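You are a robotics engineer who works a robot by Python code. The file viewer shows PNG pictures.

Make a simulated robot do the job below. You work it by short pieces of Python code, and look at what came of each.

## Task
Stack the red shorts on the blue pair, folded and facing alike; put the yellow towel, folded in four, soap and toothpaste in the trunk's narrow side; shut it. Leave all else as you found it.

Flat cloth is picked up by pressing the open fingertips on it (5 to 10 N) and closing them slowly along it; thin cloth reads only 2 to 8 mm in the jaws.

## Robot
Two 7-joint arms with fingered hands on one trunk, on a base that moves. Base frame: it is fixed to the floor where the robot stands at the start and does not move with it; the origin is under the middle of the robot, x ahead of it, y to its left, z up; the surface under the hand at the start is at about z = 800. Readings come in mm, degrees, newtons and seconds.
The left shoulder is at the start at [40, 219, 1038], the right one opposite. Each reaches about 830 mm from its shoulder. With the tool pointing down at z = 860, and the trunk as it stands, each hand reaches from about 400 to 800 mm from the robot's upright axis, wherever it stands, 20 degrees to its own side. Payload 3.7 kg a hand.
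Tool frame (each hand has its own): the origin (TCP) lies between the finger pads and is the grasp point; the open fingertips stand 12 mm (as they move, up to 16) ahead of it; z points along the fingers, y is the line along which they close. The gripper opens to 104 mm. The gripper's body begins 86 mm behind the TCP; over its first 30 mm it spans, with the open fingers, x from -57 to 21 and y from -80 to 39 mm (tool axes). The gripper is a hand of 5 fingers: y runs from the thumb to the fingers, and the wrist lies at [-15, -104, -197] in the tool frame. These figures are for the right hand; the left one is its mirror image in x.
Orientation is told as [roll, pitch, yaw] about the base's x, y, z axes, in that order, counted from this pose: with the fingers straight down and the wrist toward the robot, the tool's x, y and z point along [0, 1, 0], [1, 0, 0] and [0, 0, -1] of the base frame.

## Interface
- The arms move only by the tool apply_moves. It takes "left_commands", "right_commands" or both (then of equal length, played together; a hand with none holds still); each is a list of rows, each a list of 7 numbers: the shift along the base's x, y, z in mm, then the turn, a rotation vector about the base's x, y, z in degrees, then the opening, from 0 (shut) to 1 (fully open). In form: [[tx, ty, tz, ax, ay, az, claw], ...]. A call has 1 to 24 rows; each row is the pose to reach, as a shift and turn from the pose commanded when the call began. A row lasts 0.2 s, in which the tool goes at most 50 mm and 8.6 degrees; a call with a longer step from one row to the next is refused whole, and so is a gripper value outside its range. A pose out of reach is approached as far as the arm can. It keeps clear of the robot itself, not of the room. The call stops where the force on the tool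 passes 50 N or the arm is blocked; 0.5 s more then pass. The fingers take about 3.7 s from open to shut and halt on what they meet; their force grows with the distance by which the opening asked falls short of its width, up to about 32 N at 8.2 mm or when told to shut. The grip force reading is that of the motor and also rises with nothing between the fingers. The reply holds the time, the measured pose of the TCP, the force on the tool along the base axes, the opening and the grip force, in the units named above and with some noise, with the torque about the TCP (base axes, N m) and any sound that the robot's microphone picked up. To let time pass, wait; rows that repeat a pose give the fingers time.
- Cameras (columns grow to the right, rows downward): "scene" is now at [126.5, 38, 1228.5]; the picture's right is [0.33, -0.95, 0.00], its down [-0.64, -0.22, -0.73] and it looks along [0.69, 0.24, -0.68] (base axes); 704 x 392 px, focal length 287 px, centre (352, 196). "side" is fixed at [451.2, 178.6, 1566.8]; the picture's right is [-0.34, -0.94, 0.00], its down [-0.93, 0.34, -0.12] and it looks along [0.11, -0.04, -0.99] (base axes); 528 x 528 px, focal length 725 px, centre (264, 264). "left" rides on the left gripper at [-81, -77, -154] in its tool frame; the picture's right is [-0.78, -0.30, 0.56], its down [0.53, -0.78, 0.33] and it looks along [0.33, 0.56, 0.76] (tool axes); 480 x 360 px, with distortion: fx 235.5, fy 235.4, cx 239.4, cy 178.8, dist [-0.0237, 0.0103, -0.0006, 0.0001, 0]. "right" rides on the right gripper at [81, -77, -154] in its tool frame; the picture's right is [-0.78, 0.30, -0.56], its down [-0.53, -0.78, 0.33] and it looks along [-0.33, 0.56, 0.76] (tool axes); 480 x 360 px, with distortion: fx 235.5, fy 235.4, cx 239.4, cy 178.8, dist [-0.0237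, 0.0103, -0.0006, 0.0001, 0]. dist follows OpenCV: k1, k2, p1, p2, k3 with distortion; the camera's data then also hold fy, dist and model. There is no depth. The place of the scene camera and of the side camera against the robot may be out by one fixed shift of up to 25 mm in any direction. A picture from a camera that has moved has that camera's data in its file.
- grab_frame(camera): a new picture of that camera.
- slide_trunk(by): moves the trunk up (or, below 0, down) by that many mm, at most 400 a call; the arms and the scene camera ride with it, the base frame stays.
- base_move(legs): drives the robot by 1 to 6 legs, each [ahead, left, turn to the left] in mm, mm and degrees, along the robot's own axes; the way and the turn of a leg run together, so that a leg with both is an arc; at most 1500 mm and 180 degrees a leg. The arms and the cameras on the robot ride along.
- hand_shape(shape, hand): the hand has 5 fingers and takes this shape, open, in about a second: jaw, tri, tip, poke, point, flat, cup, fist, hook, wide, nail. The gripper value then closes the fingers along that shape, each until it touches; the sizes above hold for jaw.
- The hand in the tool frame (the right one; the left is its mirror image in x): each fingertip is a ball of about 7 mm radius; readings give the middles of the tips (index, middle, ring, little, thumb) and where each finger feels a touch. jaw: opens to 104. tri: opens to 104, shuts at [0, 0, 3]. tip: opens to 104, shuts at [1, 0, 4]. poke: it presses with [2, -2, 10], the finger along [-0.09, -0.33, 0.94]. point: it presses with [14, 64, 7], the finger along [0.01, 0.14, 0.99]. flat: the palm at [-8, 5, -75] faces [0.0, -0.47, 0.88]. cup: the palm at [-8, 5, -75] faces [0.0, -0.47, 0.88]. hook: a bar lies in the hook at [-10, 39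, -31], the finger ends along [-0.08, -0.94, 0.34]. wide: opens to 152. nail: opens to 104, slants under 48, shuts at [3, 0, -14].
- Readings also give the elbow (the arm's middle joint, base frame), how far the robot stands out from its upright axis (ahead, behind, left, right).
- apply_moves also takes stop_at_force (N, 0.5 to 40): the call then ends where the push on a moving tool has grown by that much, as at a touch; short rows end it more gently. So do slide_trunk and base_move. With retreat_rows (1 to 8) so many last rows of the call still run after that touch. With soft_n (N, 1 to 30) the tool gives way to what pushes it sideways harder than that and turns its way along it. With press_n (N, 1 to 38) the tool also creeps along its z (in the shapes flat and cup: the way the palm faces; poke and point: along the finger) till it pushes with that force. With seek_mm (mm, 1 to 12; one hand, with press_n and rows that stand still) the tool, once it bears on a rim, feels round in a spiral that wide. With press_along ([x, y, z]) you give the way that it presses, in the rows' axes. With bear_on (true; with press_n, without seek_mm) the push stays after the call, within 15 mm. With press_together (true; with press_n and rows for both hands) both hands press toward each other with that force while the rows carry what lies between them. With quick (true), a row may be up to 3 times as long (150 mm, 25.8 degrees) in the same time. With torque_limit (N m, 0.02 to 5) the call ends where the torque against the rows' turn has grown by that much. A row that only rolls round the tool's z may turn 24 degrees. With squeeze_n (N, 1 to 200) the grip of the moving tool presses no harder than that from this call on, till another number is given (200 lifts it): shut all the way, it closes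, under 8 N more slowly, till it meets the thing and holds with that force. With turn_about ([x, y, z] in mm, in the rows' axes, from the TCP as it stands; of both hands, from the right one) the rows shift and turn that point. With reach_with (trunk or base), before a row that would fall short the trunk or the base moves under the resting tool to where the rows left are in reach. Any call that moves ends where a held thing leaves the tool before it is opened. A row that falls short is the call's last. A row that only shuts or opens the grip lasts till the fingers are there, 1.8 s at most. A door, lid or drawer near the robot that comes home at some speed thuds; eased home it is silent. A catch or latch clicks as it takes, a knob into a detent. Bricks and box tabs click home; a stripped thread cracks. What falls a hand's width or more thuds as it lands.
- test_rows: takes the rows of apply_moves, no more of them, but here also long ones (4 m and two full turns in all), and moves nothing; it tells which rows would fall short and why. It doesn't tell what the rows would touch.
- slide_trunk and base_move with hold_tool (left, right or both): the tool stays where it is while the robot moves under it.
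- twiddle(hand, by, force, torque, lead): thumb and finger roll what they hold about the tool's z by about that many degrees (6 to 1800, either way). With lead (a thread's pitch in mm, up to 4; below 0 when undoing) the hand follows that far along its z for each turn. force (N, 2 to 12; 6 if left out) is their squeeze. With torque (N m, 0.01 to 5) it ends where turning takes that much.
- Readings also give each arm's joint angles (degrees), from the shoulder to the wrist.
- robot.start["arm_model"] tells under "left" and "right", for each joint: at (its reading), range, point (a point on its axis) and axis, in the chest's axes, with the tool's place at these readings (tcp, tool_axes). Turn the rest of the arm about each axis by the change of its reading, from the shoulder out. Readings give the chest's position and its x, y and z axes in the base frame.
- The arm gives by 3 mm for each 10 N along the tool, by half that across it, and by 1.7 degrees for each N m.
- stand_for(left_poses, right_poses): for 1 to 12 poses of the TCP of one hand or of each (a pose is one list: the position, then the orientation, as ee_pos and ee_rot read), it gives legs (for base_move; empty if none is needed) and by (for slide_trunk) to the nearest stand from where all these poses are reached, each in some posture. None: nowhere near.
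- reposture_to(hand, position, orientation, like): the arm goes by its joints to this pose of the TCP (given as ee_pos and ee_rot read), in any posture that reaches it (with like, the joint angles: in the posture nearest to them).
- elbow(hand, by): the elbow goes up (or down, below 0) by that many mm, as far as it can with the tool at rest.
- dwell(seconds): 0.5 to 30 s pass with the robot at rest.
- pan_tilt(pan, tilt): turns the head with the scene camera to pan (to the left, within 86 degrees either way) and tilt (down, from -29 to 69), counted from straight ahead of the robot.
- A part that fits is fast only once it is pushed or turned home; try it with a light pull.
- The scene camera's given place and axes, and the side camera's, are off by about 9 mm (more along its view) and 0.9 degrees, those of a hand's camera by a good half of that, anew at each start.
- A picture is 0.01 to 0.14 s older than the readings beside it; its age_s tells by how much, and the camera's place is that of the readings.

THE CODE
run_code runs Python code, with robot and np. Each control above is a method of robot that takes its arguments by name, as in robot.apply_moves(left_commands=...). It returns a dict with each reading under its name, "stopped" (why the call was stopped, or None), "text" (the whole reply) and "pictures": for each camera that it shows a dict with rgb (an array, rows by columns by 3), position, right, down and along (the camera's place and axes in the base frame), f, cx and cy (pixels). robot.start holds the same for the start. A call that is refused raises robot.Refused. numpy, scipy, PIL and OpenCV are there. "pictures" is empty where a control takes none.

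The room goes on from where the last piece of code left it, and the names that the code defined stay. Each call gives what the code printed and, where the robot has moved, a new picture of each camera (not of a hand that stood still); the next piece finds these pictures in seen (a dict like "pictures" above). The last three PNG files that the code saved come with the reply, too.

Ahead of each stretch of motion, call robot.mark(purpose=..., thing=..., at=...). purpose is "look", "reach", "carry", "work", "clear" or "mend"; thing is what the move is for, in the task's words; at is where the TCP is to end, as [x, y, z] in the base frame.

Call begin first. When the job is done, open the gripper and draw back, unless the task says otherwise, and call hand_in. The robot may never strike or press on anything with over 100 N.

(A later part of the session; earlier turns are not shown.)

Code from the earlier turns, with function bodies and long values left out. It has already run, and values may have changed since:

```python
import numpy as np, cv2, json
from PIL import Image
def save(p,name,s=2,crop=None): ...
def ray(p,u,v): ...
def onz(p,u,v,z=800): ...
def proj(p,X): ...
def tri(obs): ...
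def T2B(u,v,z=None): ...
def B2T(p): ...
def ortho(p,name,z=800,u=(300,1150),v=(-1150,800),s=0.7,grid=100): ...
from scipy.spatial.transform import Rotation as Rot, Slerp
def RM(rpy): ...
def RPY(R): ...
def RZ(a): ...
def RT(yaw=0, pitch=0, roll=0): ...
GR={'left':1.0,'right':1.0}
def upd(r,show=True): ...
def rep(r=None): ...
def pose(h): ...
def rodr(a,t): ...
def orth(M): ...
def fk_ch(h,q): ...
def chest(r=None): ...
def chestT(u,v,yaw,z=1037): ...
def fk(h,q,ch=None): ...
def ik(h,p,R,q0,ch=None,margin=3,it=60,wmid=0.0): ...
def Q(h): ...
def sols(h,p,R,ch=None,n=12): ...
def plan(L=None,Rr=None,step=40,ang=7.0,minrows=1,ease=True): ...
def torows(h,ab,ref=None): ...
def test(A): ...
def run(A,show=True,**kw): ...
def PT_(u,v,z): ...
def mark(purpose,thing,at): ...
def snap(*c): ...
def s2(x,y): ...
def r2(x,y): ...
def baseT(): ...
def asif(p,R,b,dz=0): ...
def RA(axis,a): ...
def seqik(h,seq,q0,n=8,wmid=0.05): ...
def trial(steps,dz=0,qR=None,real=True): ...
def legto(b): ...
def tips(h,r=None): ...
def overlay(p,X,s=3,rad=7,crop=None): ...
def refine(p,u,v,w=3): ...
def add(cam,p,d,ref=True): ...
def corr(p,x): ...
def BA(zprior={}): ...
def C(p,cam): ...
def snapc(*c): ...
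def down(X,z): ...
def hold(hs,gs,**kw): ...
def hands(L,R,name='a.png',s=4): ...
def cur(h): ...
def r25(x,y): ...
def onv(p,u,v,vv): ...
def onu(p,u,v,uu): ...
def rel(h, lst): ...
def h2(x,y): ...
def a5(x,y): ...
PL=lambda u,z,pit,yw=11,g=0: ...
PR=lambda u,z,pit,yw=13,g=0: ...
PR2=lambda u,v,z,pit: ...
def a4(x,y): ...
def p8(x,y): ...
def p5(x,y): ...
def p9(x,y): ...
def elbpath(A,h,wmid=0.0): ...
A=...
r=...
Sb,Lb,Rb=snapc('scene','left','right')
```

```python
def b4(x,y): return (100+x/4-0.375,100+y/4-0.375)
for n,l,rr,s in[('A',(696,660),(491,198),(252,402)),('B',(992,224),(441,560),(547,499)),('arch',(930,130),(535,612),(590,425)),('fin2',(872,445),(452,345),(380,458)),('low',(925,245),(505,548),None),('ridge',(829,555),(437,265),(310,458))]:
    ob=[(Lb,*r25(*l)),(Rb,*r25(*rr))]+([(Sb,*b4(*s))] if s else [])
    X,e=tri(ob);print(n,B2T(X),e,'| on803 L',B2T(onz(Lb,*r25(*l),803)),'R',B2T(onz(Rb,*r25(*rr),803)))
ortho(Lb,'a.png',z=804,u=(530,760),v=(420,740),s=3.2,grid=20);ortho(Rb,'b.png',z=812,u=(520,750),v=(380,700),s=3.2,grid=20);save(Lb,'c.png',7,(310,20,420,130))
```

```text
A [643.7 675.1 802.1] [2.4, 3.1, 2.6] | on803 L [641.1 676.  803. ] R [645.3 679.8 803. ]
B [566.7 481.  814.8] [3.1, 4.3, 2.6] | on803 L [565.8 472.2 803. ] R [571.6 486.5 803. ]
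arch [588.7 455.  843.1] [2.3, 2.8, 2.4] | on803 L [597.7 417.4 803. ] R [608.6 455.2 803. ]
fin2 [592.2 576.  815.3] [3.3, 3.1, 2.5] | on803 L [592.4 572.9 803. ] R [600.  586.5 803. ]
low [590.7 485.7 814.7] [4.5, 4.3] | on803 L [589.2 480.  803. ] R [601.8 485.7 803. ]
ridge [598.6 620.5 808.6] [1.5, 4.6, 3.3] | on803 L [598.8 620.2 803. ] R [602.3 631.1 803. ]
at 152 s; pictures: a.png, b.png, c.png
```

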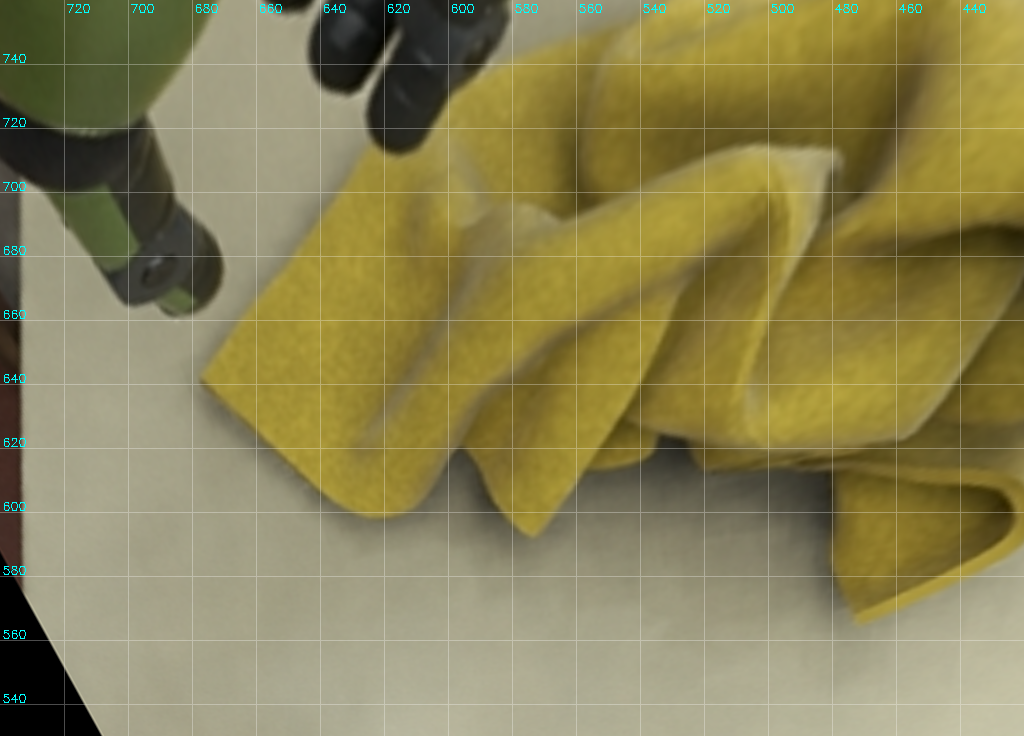

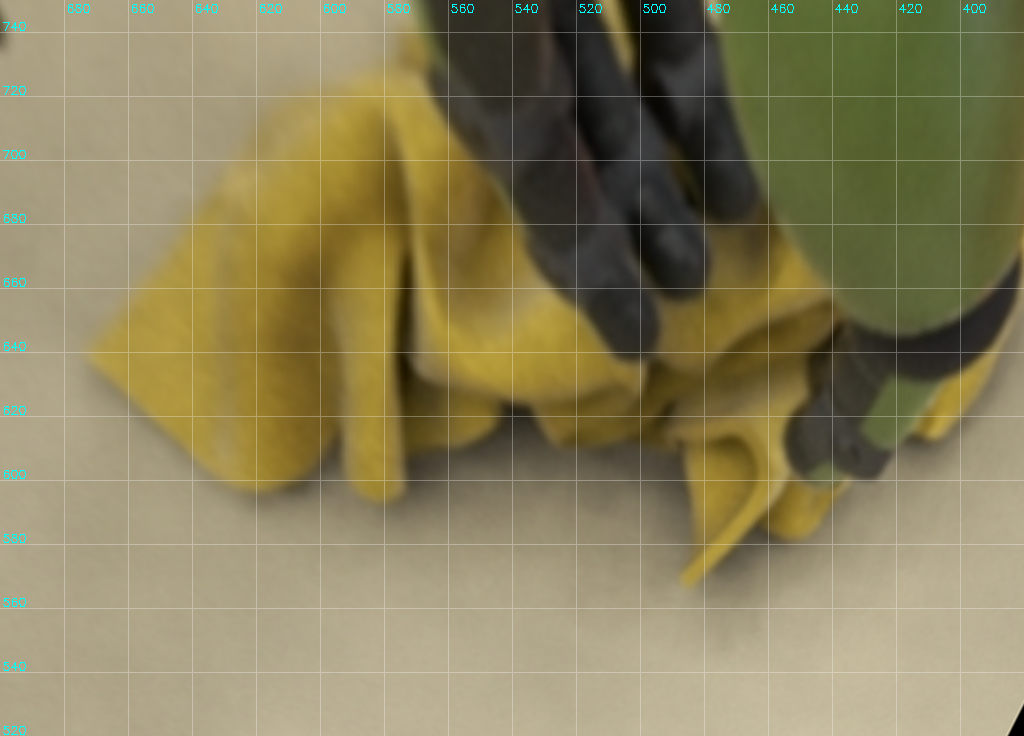

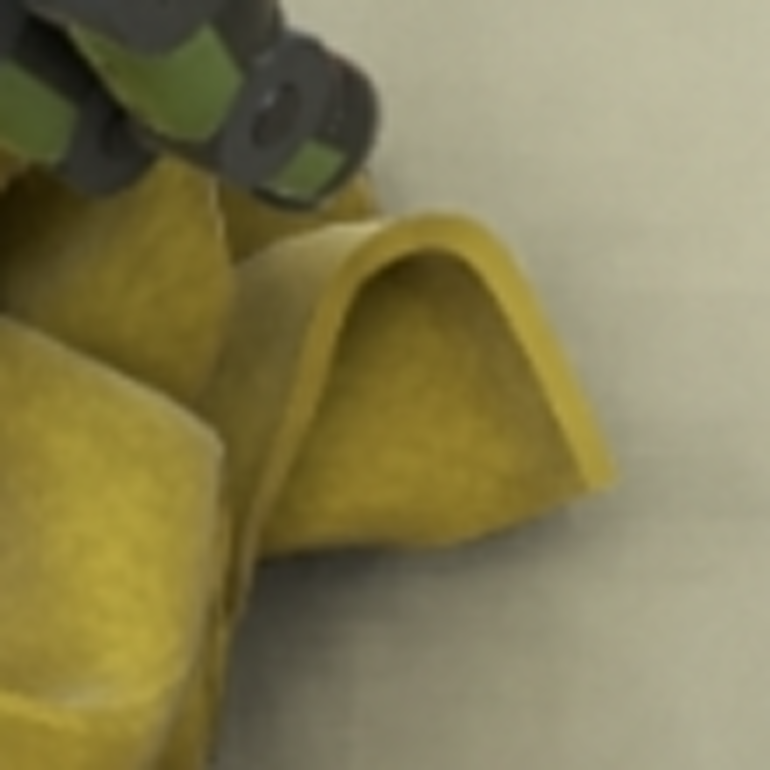

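```python
mark('reach','yellow towel',PT_(580,474,817))
RLa=RT(-48,-7);RRb=RT(68,0,-15)
A=plan([(PT_(639,652,860),RLa,0.3),(PT_(639,652,835),RLa,0.3),(PT_(639,652,821),RLa,0.3)],[(PT_(556,478,855),RT(64,0,-12),0.24),(PT_(558,480,824),RRb,0.24),(PT_(579,475,818),RRb,0.24)],step=16)
if test(A):
    r=run(A)
    r=hold(['left'],[0.3]*6,press_n=6);rep()
Sb,Lb,Rb=snapc('scene','left','right')
hands(Lb,Rb);save(Sb,'b.png',6,(140,140,310,250))
print([B2T(x) for x in tips('left')],[B2T(x) for x in tips('right')])
```

```text
8 rows: every row is in reach
t 154.4 stopped None base [13.8, 251.4, 17.8] chestz 1098.0
  left T [638.8 650.9 820.4] rpyT [ -0.4  -7.  -48.2] F_T [-0.4 -0.2  0.1] w 31.8 gf 0.0 q [ 71.  63. -78.  64. 124. -56. -63.] elb [ 275.  733. 1051.]
  right T [578.8 475.3 817.3] rpyT [-15.1   0.   68.1] F_T [-0.9 -0.7 -0.8] w 24.9 gf 0.1 q [ 80. -12. -93.  66.  57. -52.  15.] elb [ 429.  107. 1042.]
t 155.8 stopped None base [13.7, 251.4, 17.8] chestz 1098.3
  left T [639.2 650.6 816.8] rpyT [ -0.3  -6.9 -48.1] F_T [-1.5  0.3  7.2] w 30.6 gf 0.1 q [ 71.  63. -78.  63. 124. -56. -64.] elb [ 276.  731. 1049.]
  right T [578.5 474.9 817.4] rpyT [-15.1   0.   68.1] F_T [-0.6 -0.6 -0.2] w 24.9 gf 0.1 q [ 80. -12. -93.  66.  57. -52.  15.] elb [ 429.  107. 1042.]
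  >> left_touch: [-, -, -, -, [-4.1, -27.3, 12.1]]
[array([650. , 630.4, 816.4]), array([662.5, 641.2, 815.9]), array([674.5, 651.7, 819.5]), array([685.9, 662. , 832.3]), array([623.8, 667.6, 810.8])] [array([580.5, 494.2, 811.8]), array([596.3, 487.2, 816.9]), array([610.1, 484. , 823.9]), array([620.6, 481.1, 839.7]), array([572.4, 456.3, 813.9])]
at 156 s; pictures: scene, right, left, side, a.png, b.png
```

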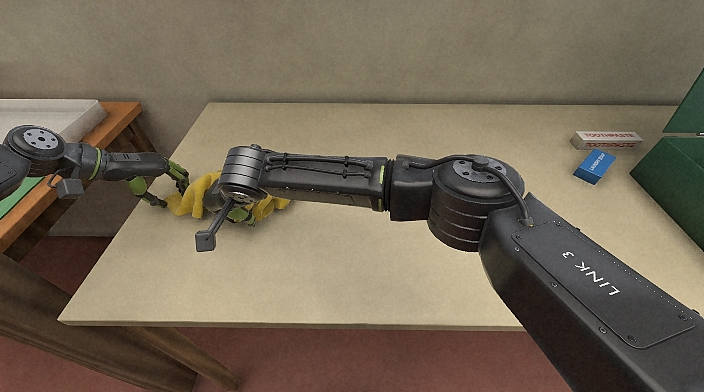

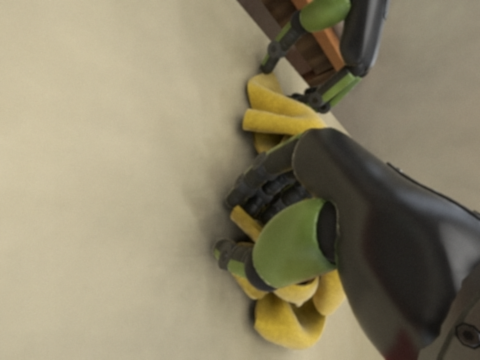

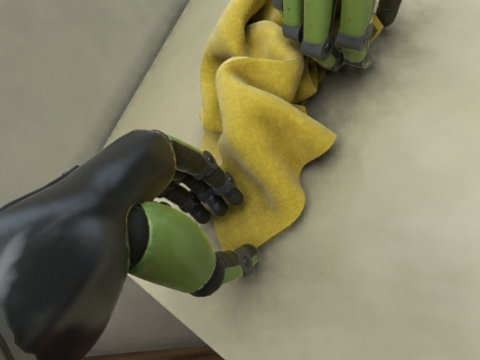

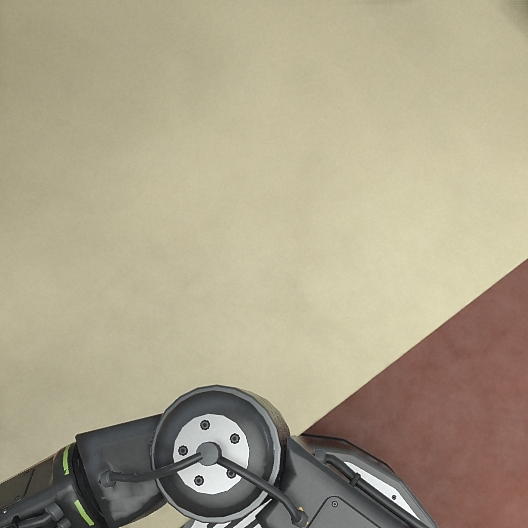

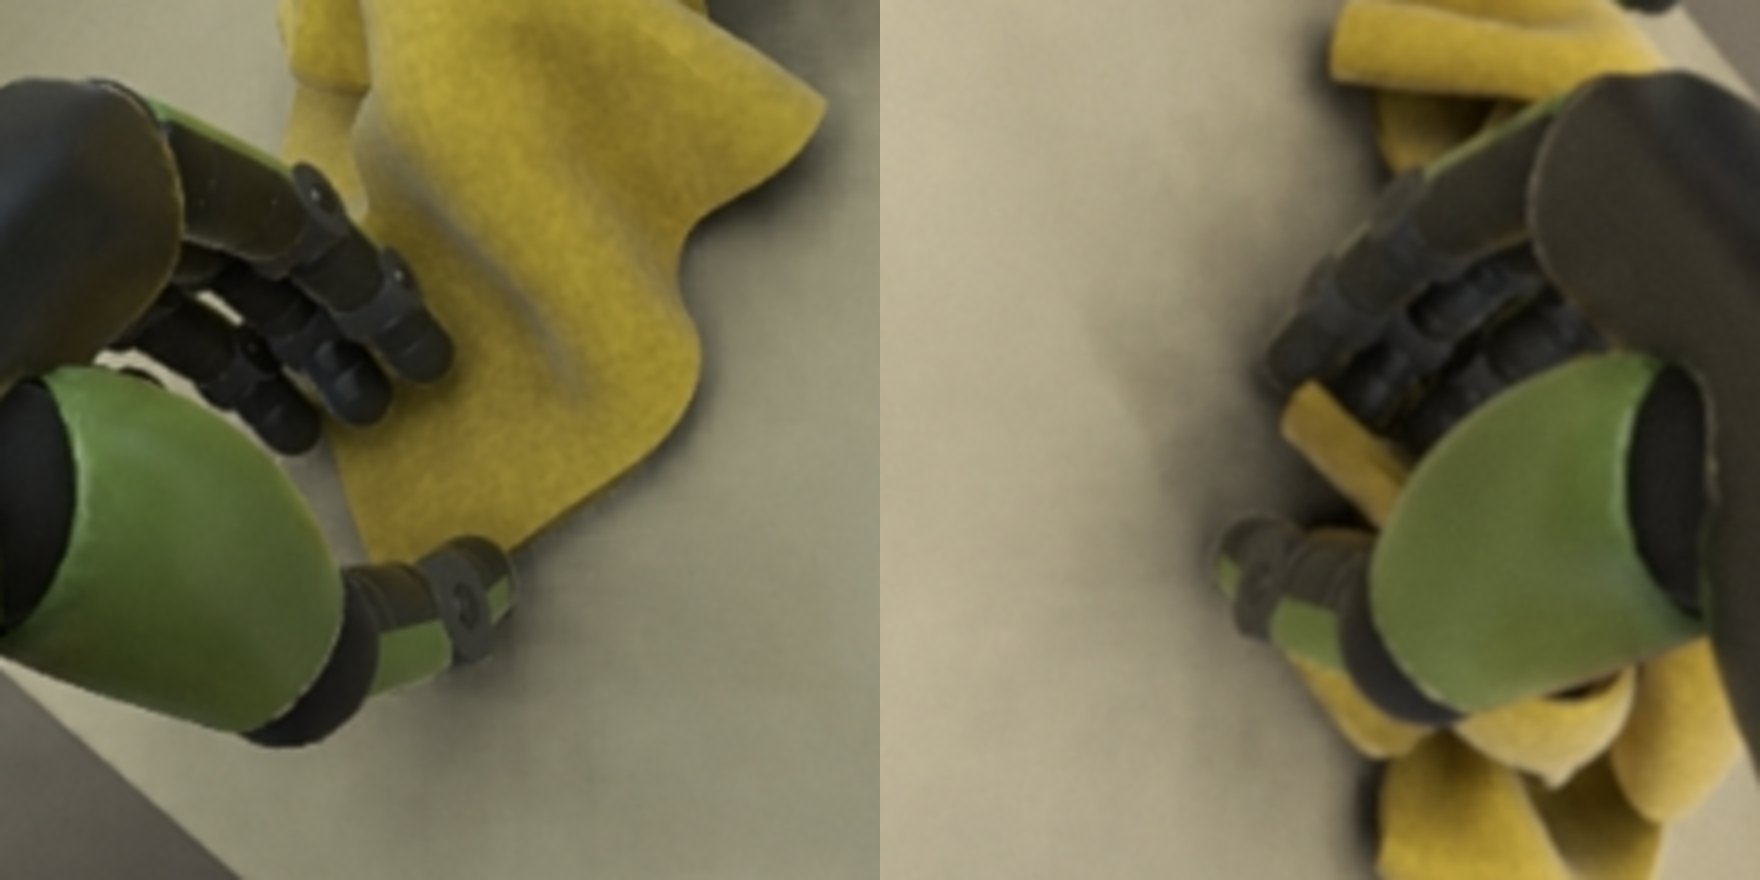

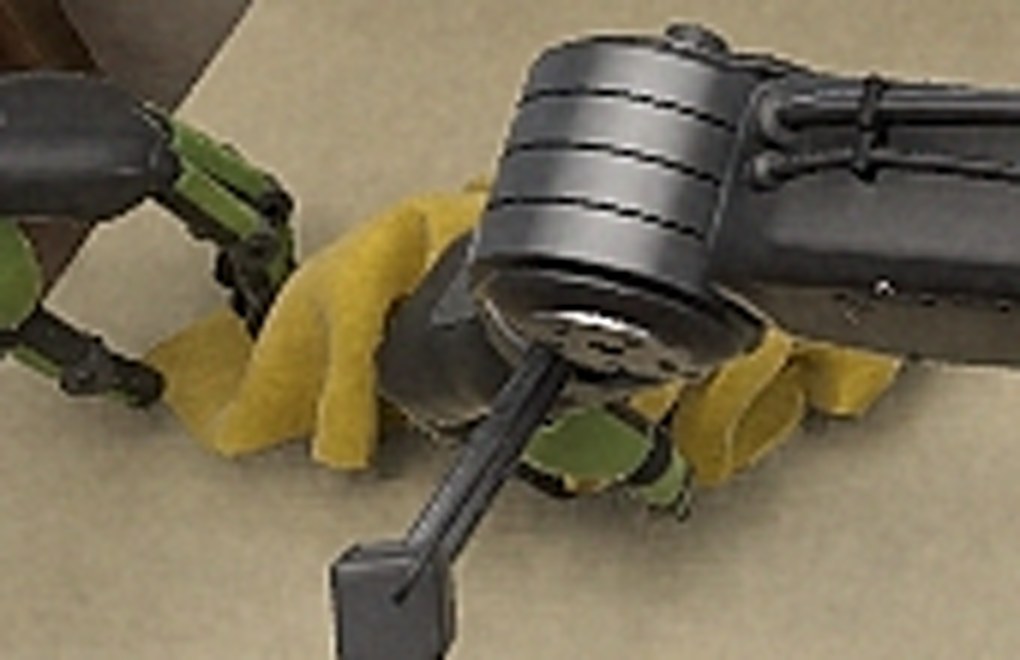

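```python
mark('work','yellow towel',pose('left')[0])
rv=Rot.from_matrix(RT(-48,-4)@RT(-48,-7).T).as_rotvec(degrees=True)
rows=[[0,0,0,*map(float,rv),0.3]]*2+[[0,0,0,*map(float,rv),float(g)] for g in np.linspace(0.3,0,8)[1:]]+[[0,0,0,*map(float,rv),0]]
r=upd(robot.apply_moves(left_commands=rows,press_n=7),False);GR['left']=0
mark('work','yellow towel',PT_(585,474,817))
r=upd(robot.apply_moves(right_commands=rel('right',[(6,-1,0,0.2),(6,-1,0,0.1),(6,-1,0,0),(6,-1,0,0)])));GR['right']=0
Sb,Lb,Rb=snapc('scene','left','right')
hands(Lb,Rb);save(Sb,'b.png',6,(140,140,310,250))
```

```text
t 161.5 stopped None base [13.8, 251.4, 17.8] chestz 1098.3
  left T [641.3 650.4 814.3] rpyT [  0.   -4.5 -47.9] F_T [1.1 0.4 7.9] w 6.6 gf 32.4 q [ 72.  62. -79.  63. 121. -56. -61.] elb [ 282.  728. 1050.]
  right T [584.8 473.5 817.1] rpyT [-15.1   0.   68.1] F_T [-0.9 -0.1 -0.2] w 6.3 gf 31.6 q [ 80. -12. -93.  64.  58. -51.  14.] elb [ 428.  107. 1042.]
at 161 s; pictures: scene, right, left, side, a.png, b.png
```

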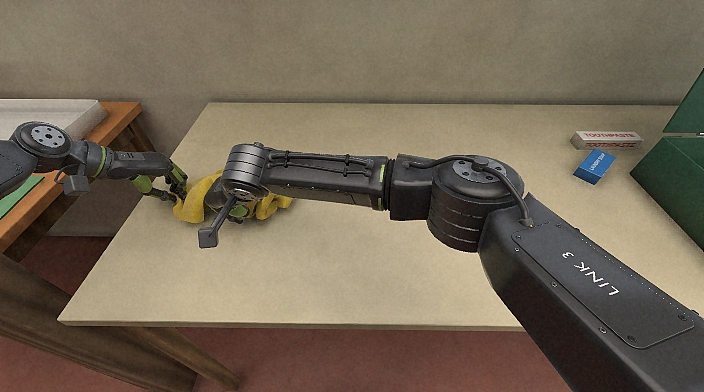

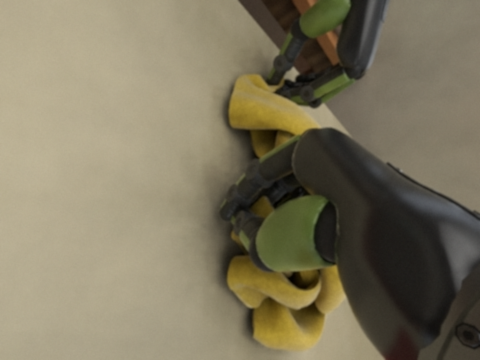

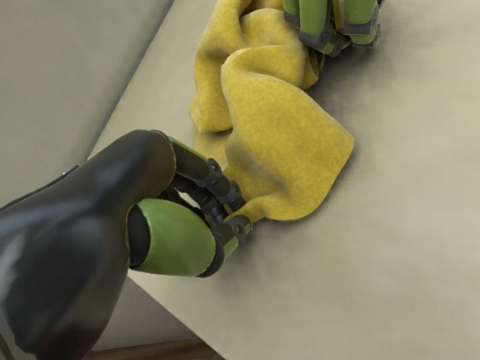

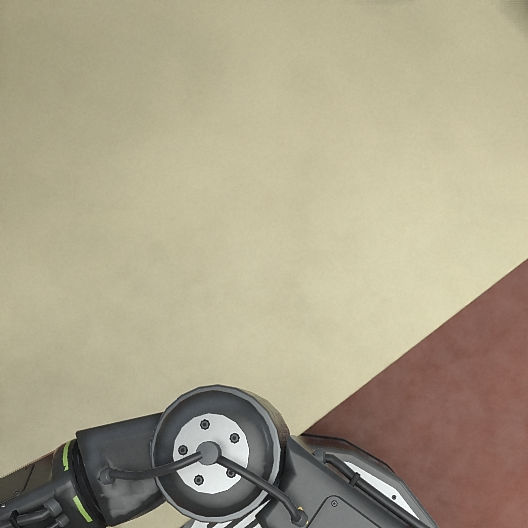

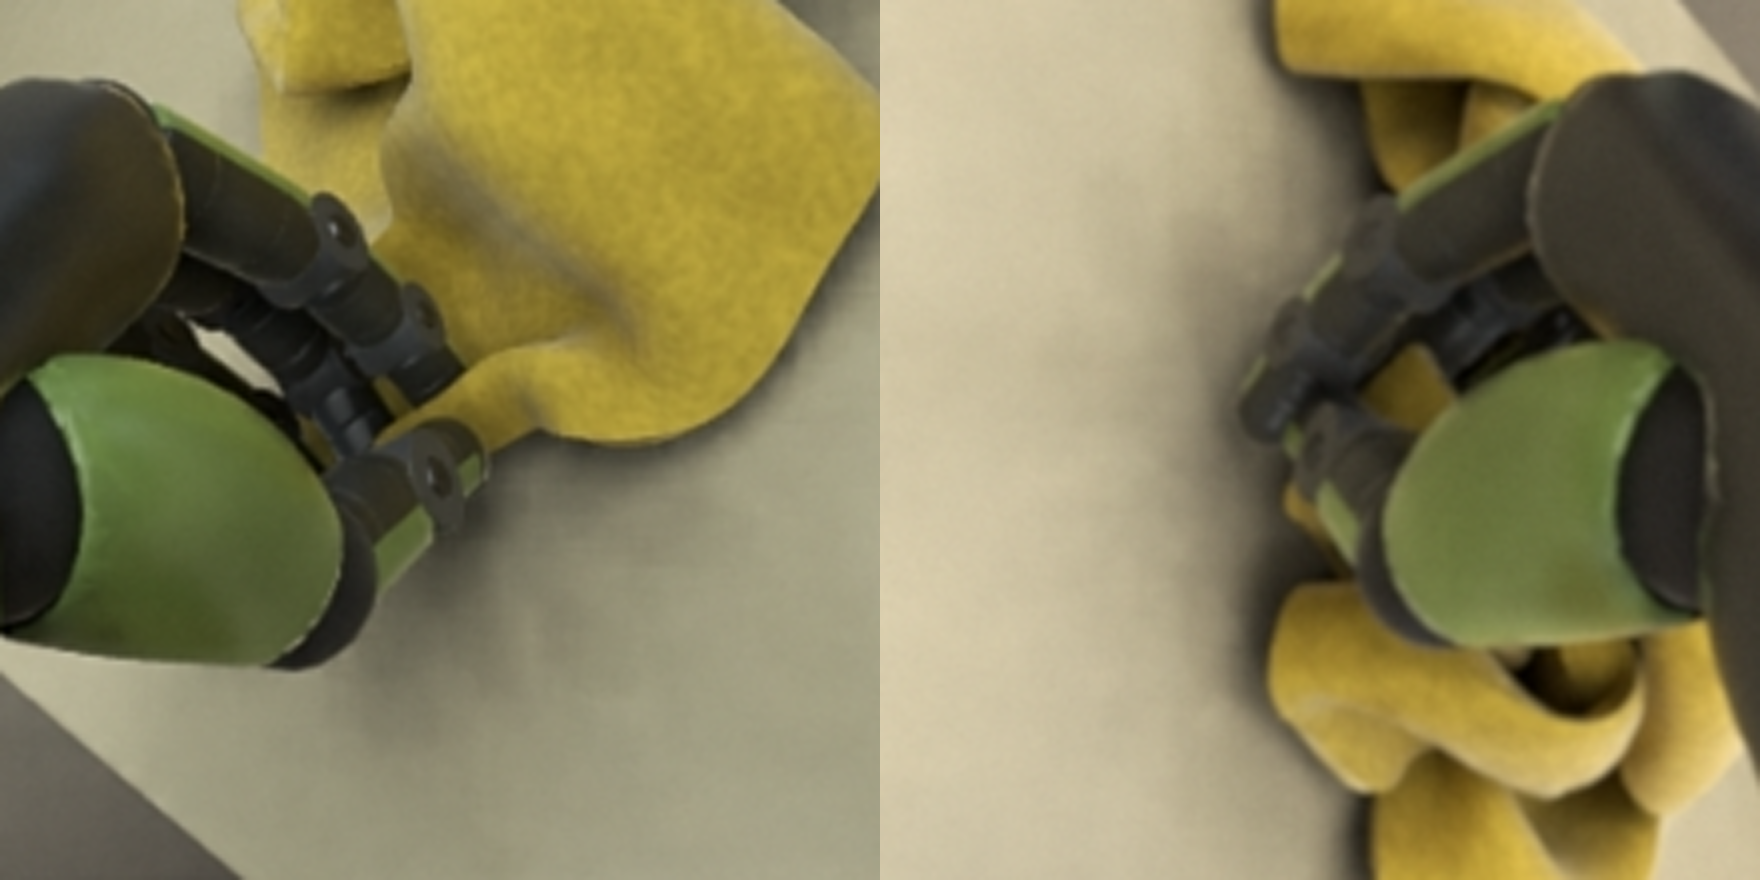

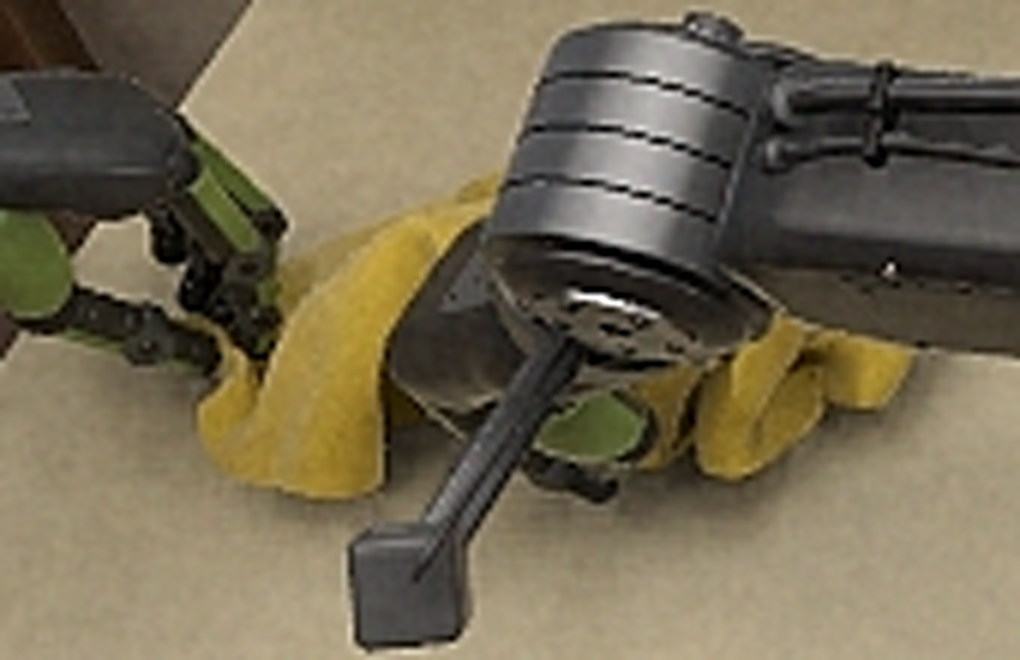

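```python
mark('work','yellow towel',PT_(620,130,1150))
A=plan([(PT_(640,640,870),RT(-46,-4)),(PT_(630,530,970),RT(-35)),(PT_(620,430,1030),RT(-25))],[(PT_(585,455,870),RT(68,0,-12)),(PT_(600,290,970),RT(68,0,-5)),(PT_(620,140,1030),RT(70))],step=30)
if test(A):
    r=run(A)
    if not r['stopped']: r=upd(robot.slide_trunk(by=130))
Sb,Lb,Rb=snapc('scene','left','right')
save(Sb,'a.png',4,(200,40,500,280));save(Lb,'b.png',2);save(Rb,'c.png',2)
```

```text
15 rows: every row is in reach
t 165.1 stopped None base [13.8, 251.4, 17.8] chestz 1100.7
  left T [ 618.   429.5 1025. ] rpyT [ -0.2   0.4 -25.1] F_T [-0.3 -0.3 -0.1] w 3.3 gf 31.5 q [102.  51. -83. 100.  85. -71.  26.] elb [ 333.  692. 1148.]
  right T [ 620.1  140.2 1030.5] rpyT [ 0.3  0.  70.1] F_T [-0.5 -0.2 -0.5] w 2.4 gf 32.2 q [ 91.  36. -68.  82. 102. -79. -21.] elb [ 398. -148. 1115.]
t 167.7 stopped None base [13.8, 251.4, 17.8] chestz 1230.1
  left T [ 618.3  429.1 1154. ] rpyT [ -0.2   0.5 -25.2] F_T [-0.2 -0.4 -0.3] w 3.3 gf 32.1 q [103.  51. -84. 100.  85. -71.  26.] elb [ 332.  693. 1280.]
  right T [ 620.2  139.2 1159.4] rpyT [ 0.3  0.  70.1] F_T [-0.1 -0.6 -0.3] w 2.4 gf 31.8 q [ 92.  36. -68.  83. 102. -78. -21.] elb [ 398. -150. 1246.]
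at 169 s; pictures: scene, right, left, side, a.png, b.png, c.png
```

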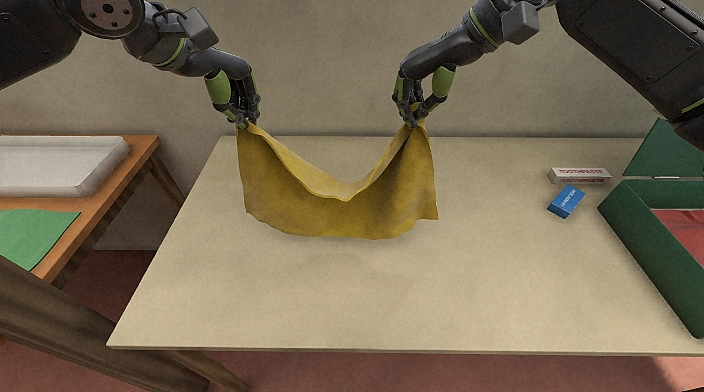

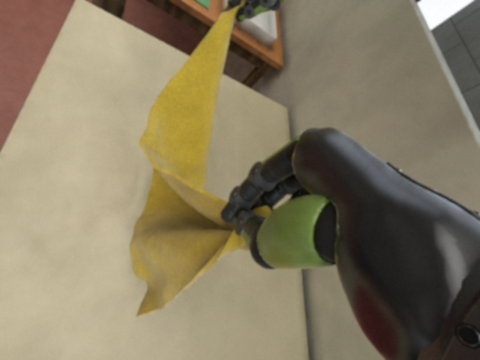

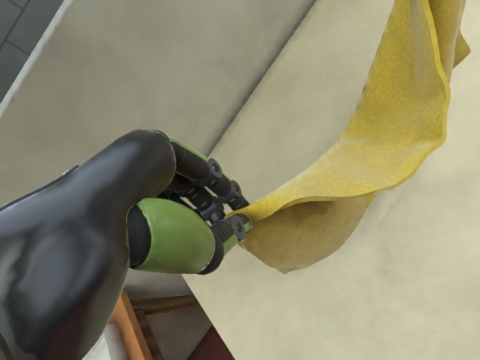

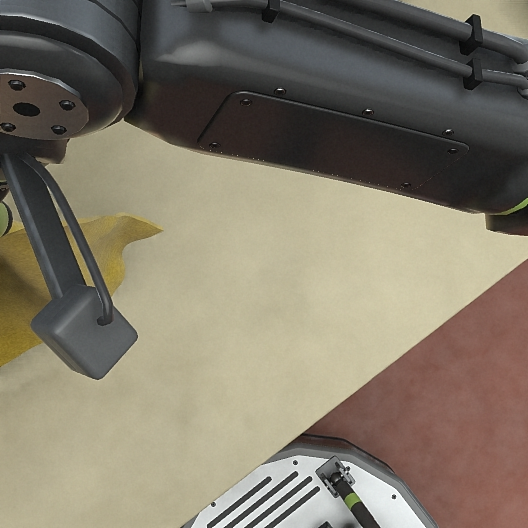

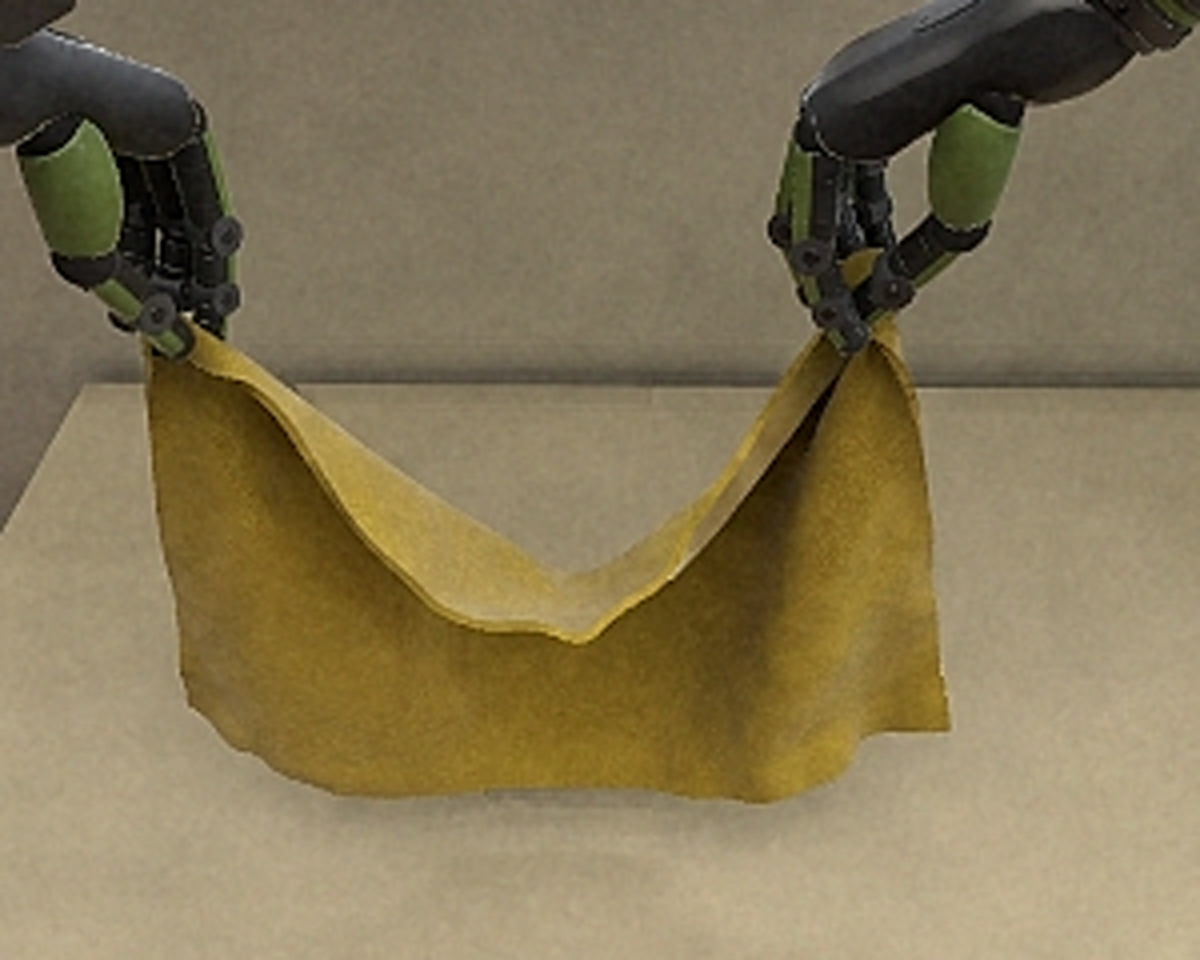

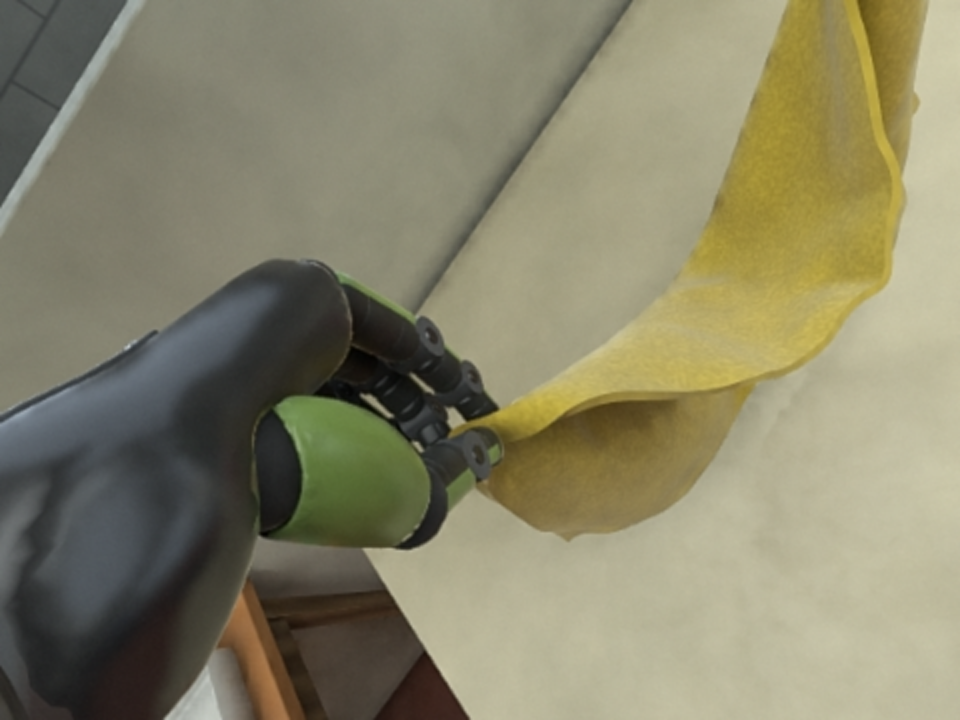

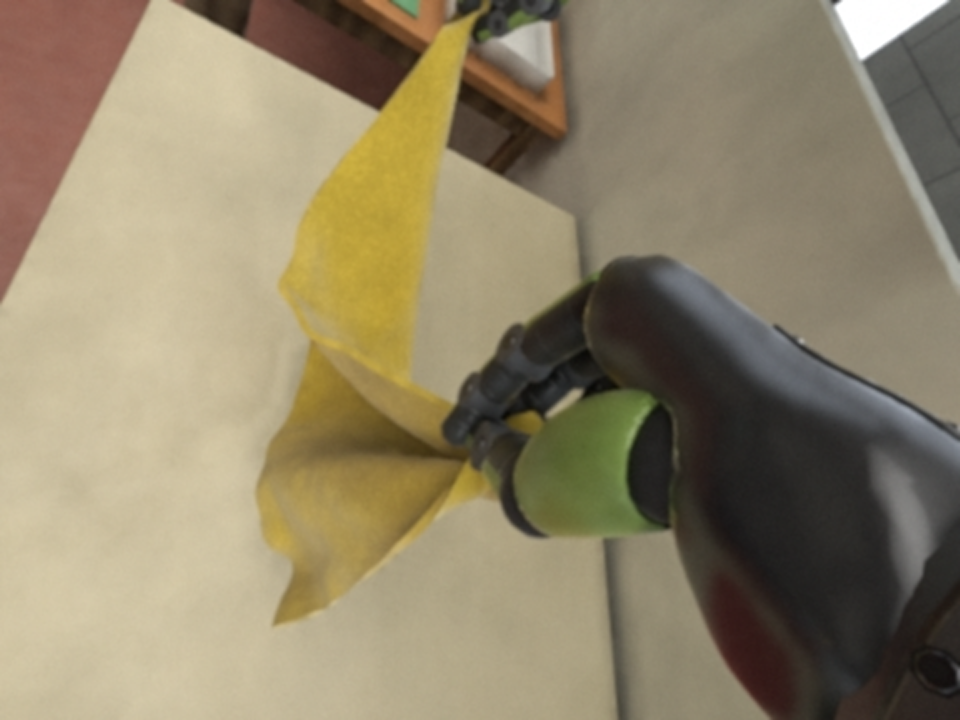

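```python
Db=snapc('side')[0]
def c4(x,y): return (200+x/4-0.375,40+y/4-0.375)
Xr,e=tri([(Sb,*c4(948,730)),(Rb,*h2(273,626)),(Db,163,231)]);print('C',B2T(Xr),e,np.linalg.norm(Xr-pose('right')[0]))
Xl,e=tri([(Sb,*c4(189,706)),(Lb,*h2(570,540))]);print('D',B2T(Xl),e,np.linalg.norm(Xl-pose('left')[0]))
Xm,e=tri([(Sb,*c4(585,642)),(Lb,*h2(888,285)),(Rb,*h2(305,335))]);print('mid',B2T(Xm),e,np.linalg.norm(Xm-pose('left')[0])+np.linalg.norm(Xm-pose('right')[0]))
mark('work','yellow towel',PT_(650,25,1165))
A=plan([(PT_(650,440,1165),RT(-15))],[(PT_(650,30,1165),RT(75))],step=20)
if test(A): r=run(A,stop_at_force=4)
Sb,Lb,Rb=snapc('scene','left','right')
save(Sb,'a.png',4,(200,40,520,280));save(Lb,'b.png',2);save(Rb,'c.png',2)
```

```text
C [621.8  54.4 899.1] [1.0, 4.3, 4.0] 273.75027384379206
D [668.5 504.8 854. ] [0.3, 0.4] 313.4795508846867
mid [ 575.4  245.9 1012.4] [4.2, 12.8, 8.4] 422.518271632219
7 rows: every row is in reach
t 177.6 stopped None base [13.8, 251.4, 17.8] chestz 1228.0
  left T [ 649.1  440.8 1165.3] rpyT [ -0.1   0.1 -14.9] F_T [ 0.1 -0.3 -0.2] w 3.3 gf 32.5 q [104.  47. -85.  94.  81. -73.  33.] elb [ 344.  678. 1287.]
  right T [ 649.7   31.7 1165.3] rpyT [-0.3  0.1 74.8] F_T [-0.6  0.5 -0.2] w 2.4 gf 31.7 q [ 92.  41. -66.  68. 108. -88. -44.] elb [ 381. -172. 1247.]
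at 178 s; pictures: scene, right, left, side, a.png, b.png, c.png
```

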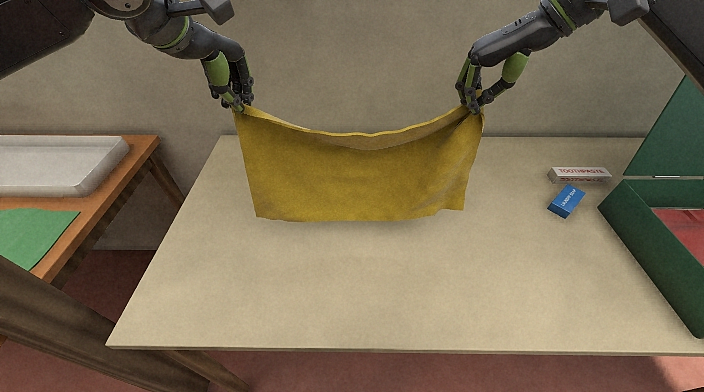

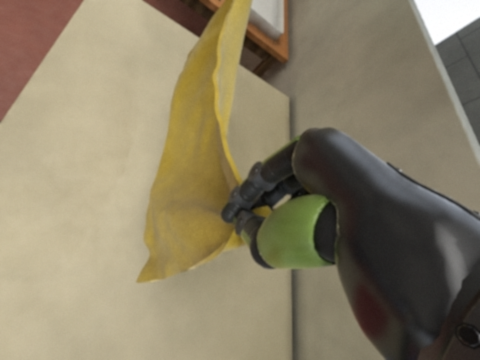

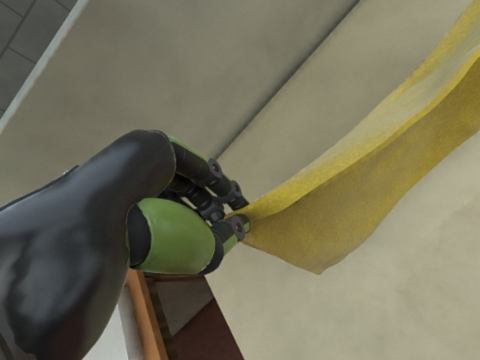

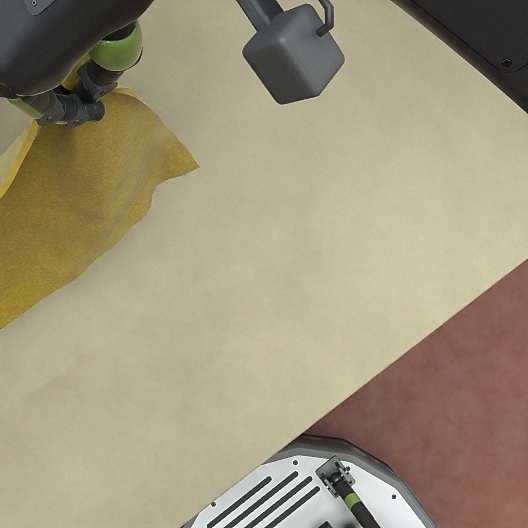

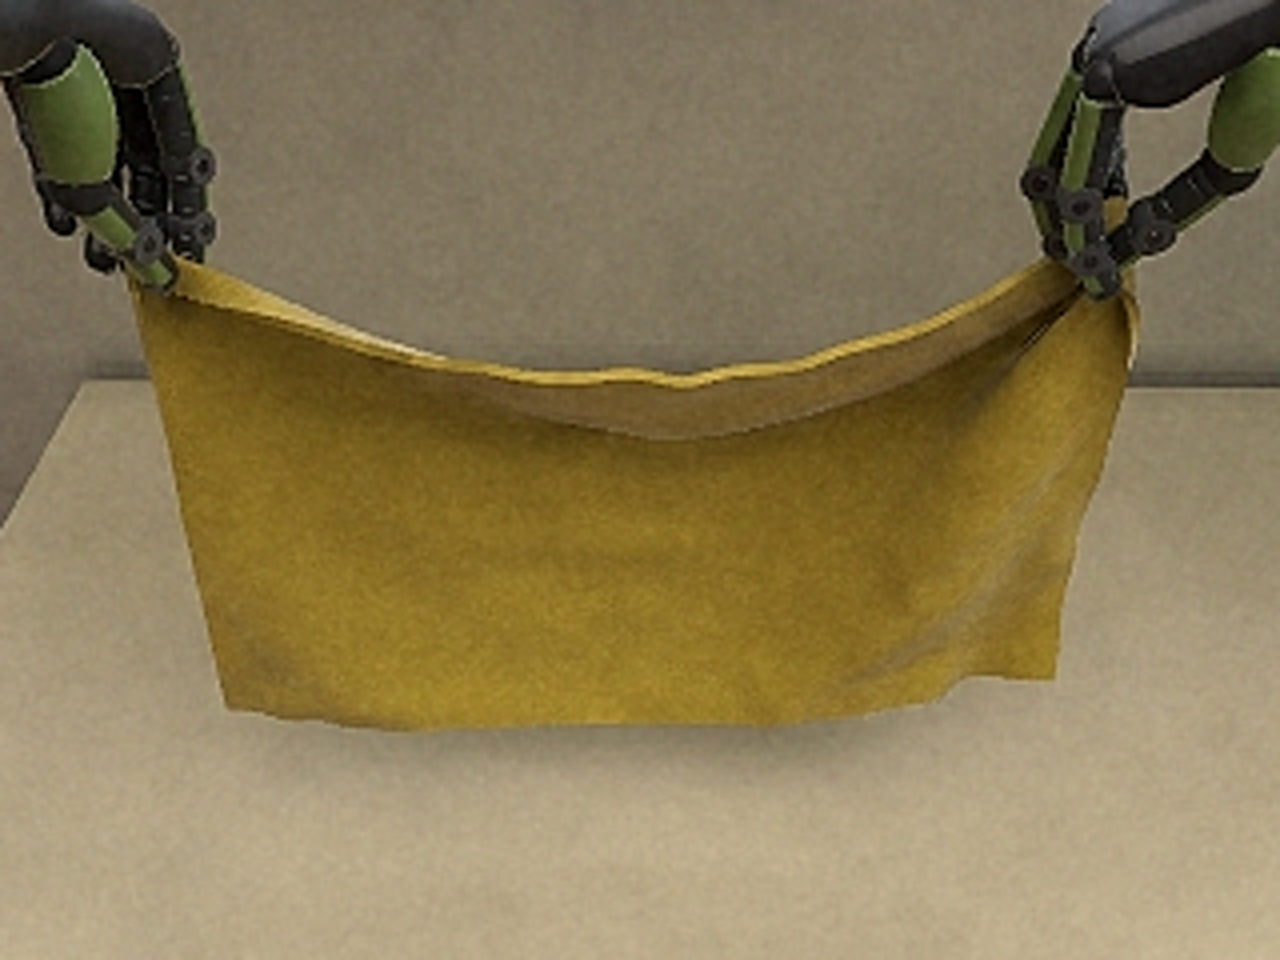

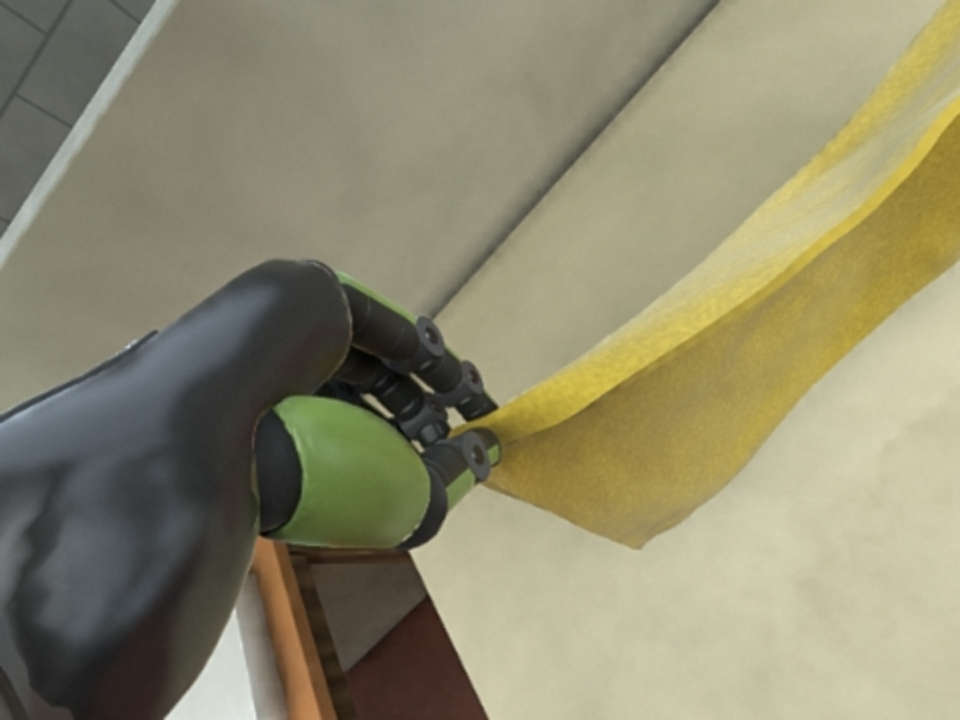

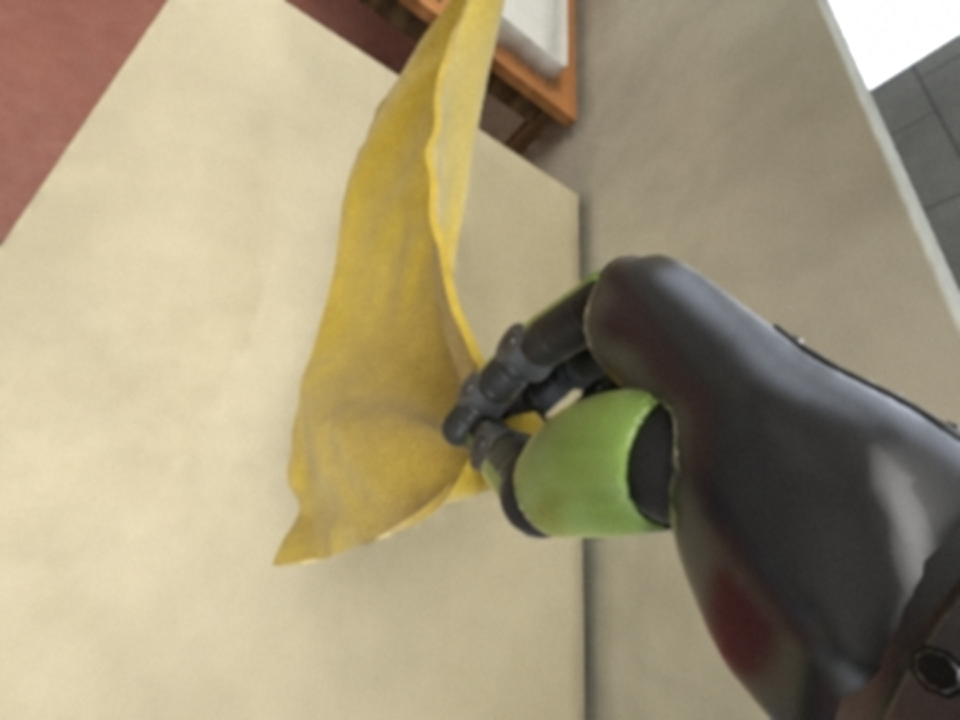

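```python
print('bottom mid',onu(Sb,360,220,650))
TL=lambda u,z,v=448,pit=0,yw=-15,g=0:(PT_(u,v,z),RA('v',-pit)@RT(yw),g)
TR=lambda u,z,v=24,pit=0,yw=75,g=0:(PT_(u,v,z),RA('v',-pit)@RT(yw),g)
mark('work','yellow towel',PT_(530,24,945))
A=plan([TL(745,1160,pit=15),TL(740,1105,pit=15),TL(650,1040,pit=10),TL(530,945,pit=0)],[TR(745,1160,pit=15),TR(740,1105,pit=15),TR(650,1040,pit=10),TR(530,945,pit=0)],step=24)
if test(A): r=run(A)
Sb,Lb,Rb,Db=snapc('scene','left','right','side')
save(Sb,'a.png',4,(200,100,520,340));save(Lb,'b.png',2);save(Rb,'c.png',2)
```

```text
bottom mid [650.  223.4 866.4]
19 rows: every row is in reach
t 182.5 stopped None base [13.8, 251.4, 17.8] chestz 1228.3
  left T [529.6 448.4 944.8] rpyT [  0.2   0.2 -14.9] F_T [ 0.2 -0.3 -0.1] w 3.0 gf 32.1 q [ 80.  63. -96. 124.  46. -57.  59.] elb [ 278.  733. 1199.]
  right T [530.   23.2 944.9] rpyT [ 0.1  0.  75.2] F_T [-0.2  0.7  0. ] w 2.7 gf 32.5 q [ 62.  63. -70. 104. 101. -59. -43.] elb [ 278. -253. 1159.]
at 185 s; pictures: scene, right, left, side, a.png, b.png, c.png
```

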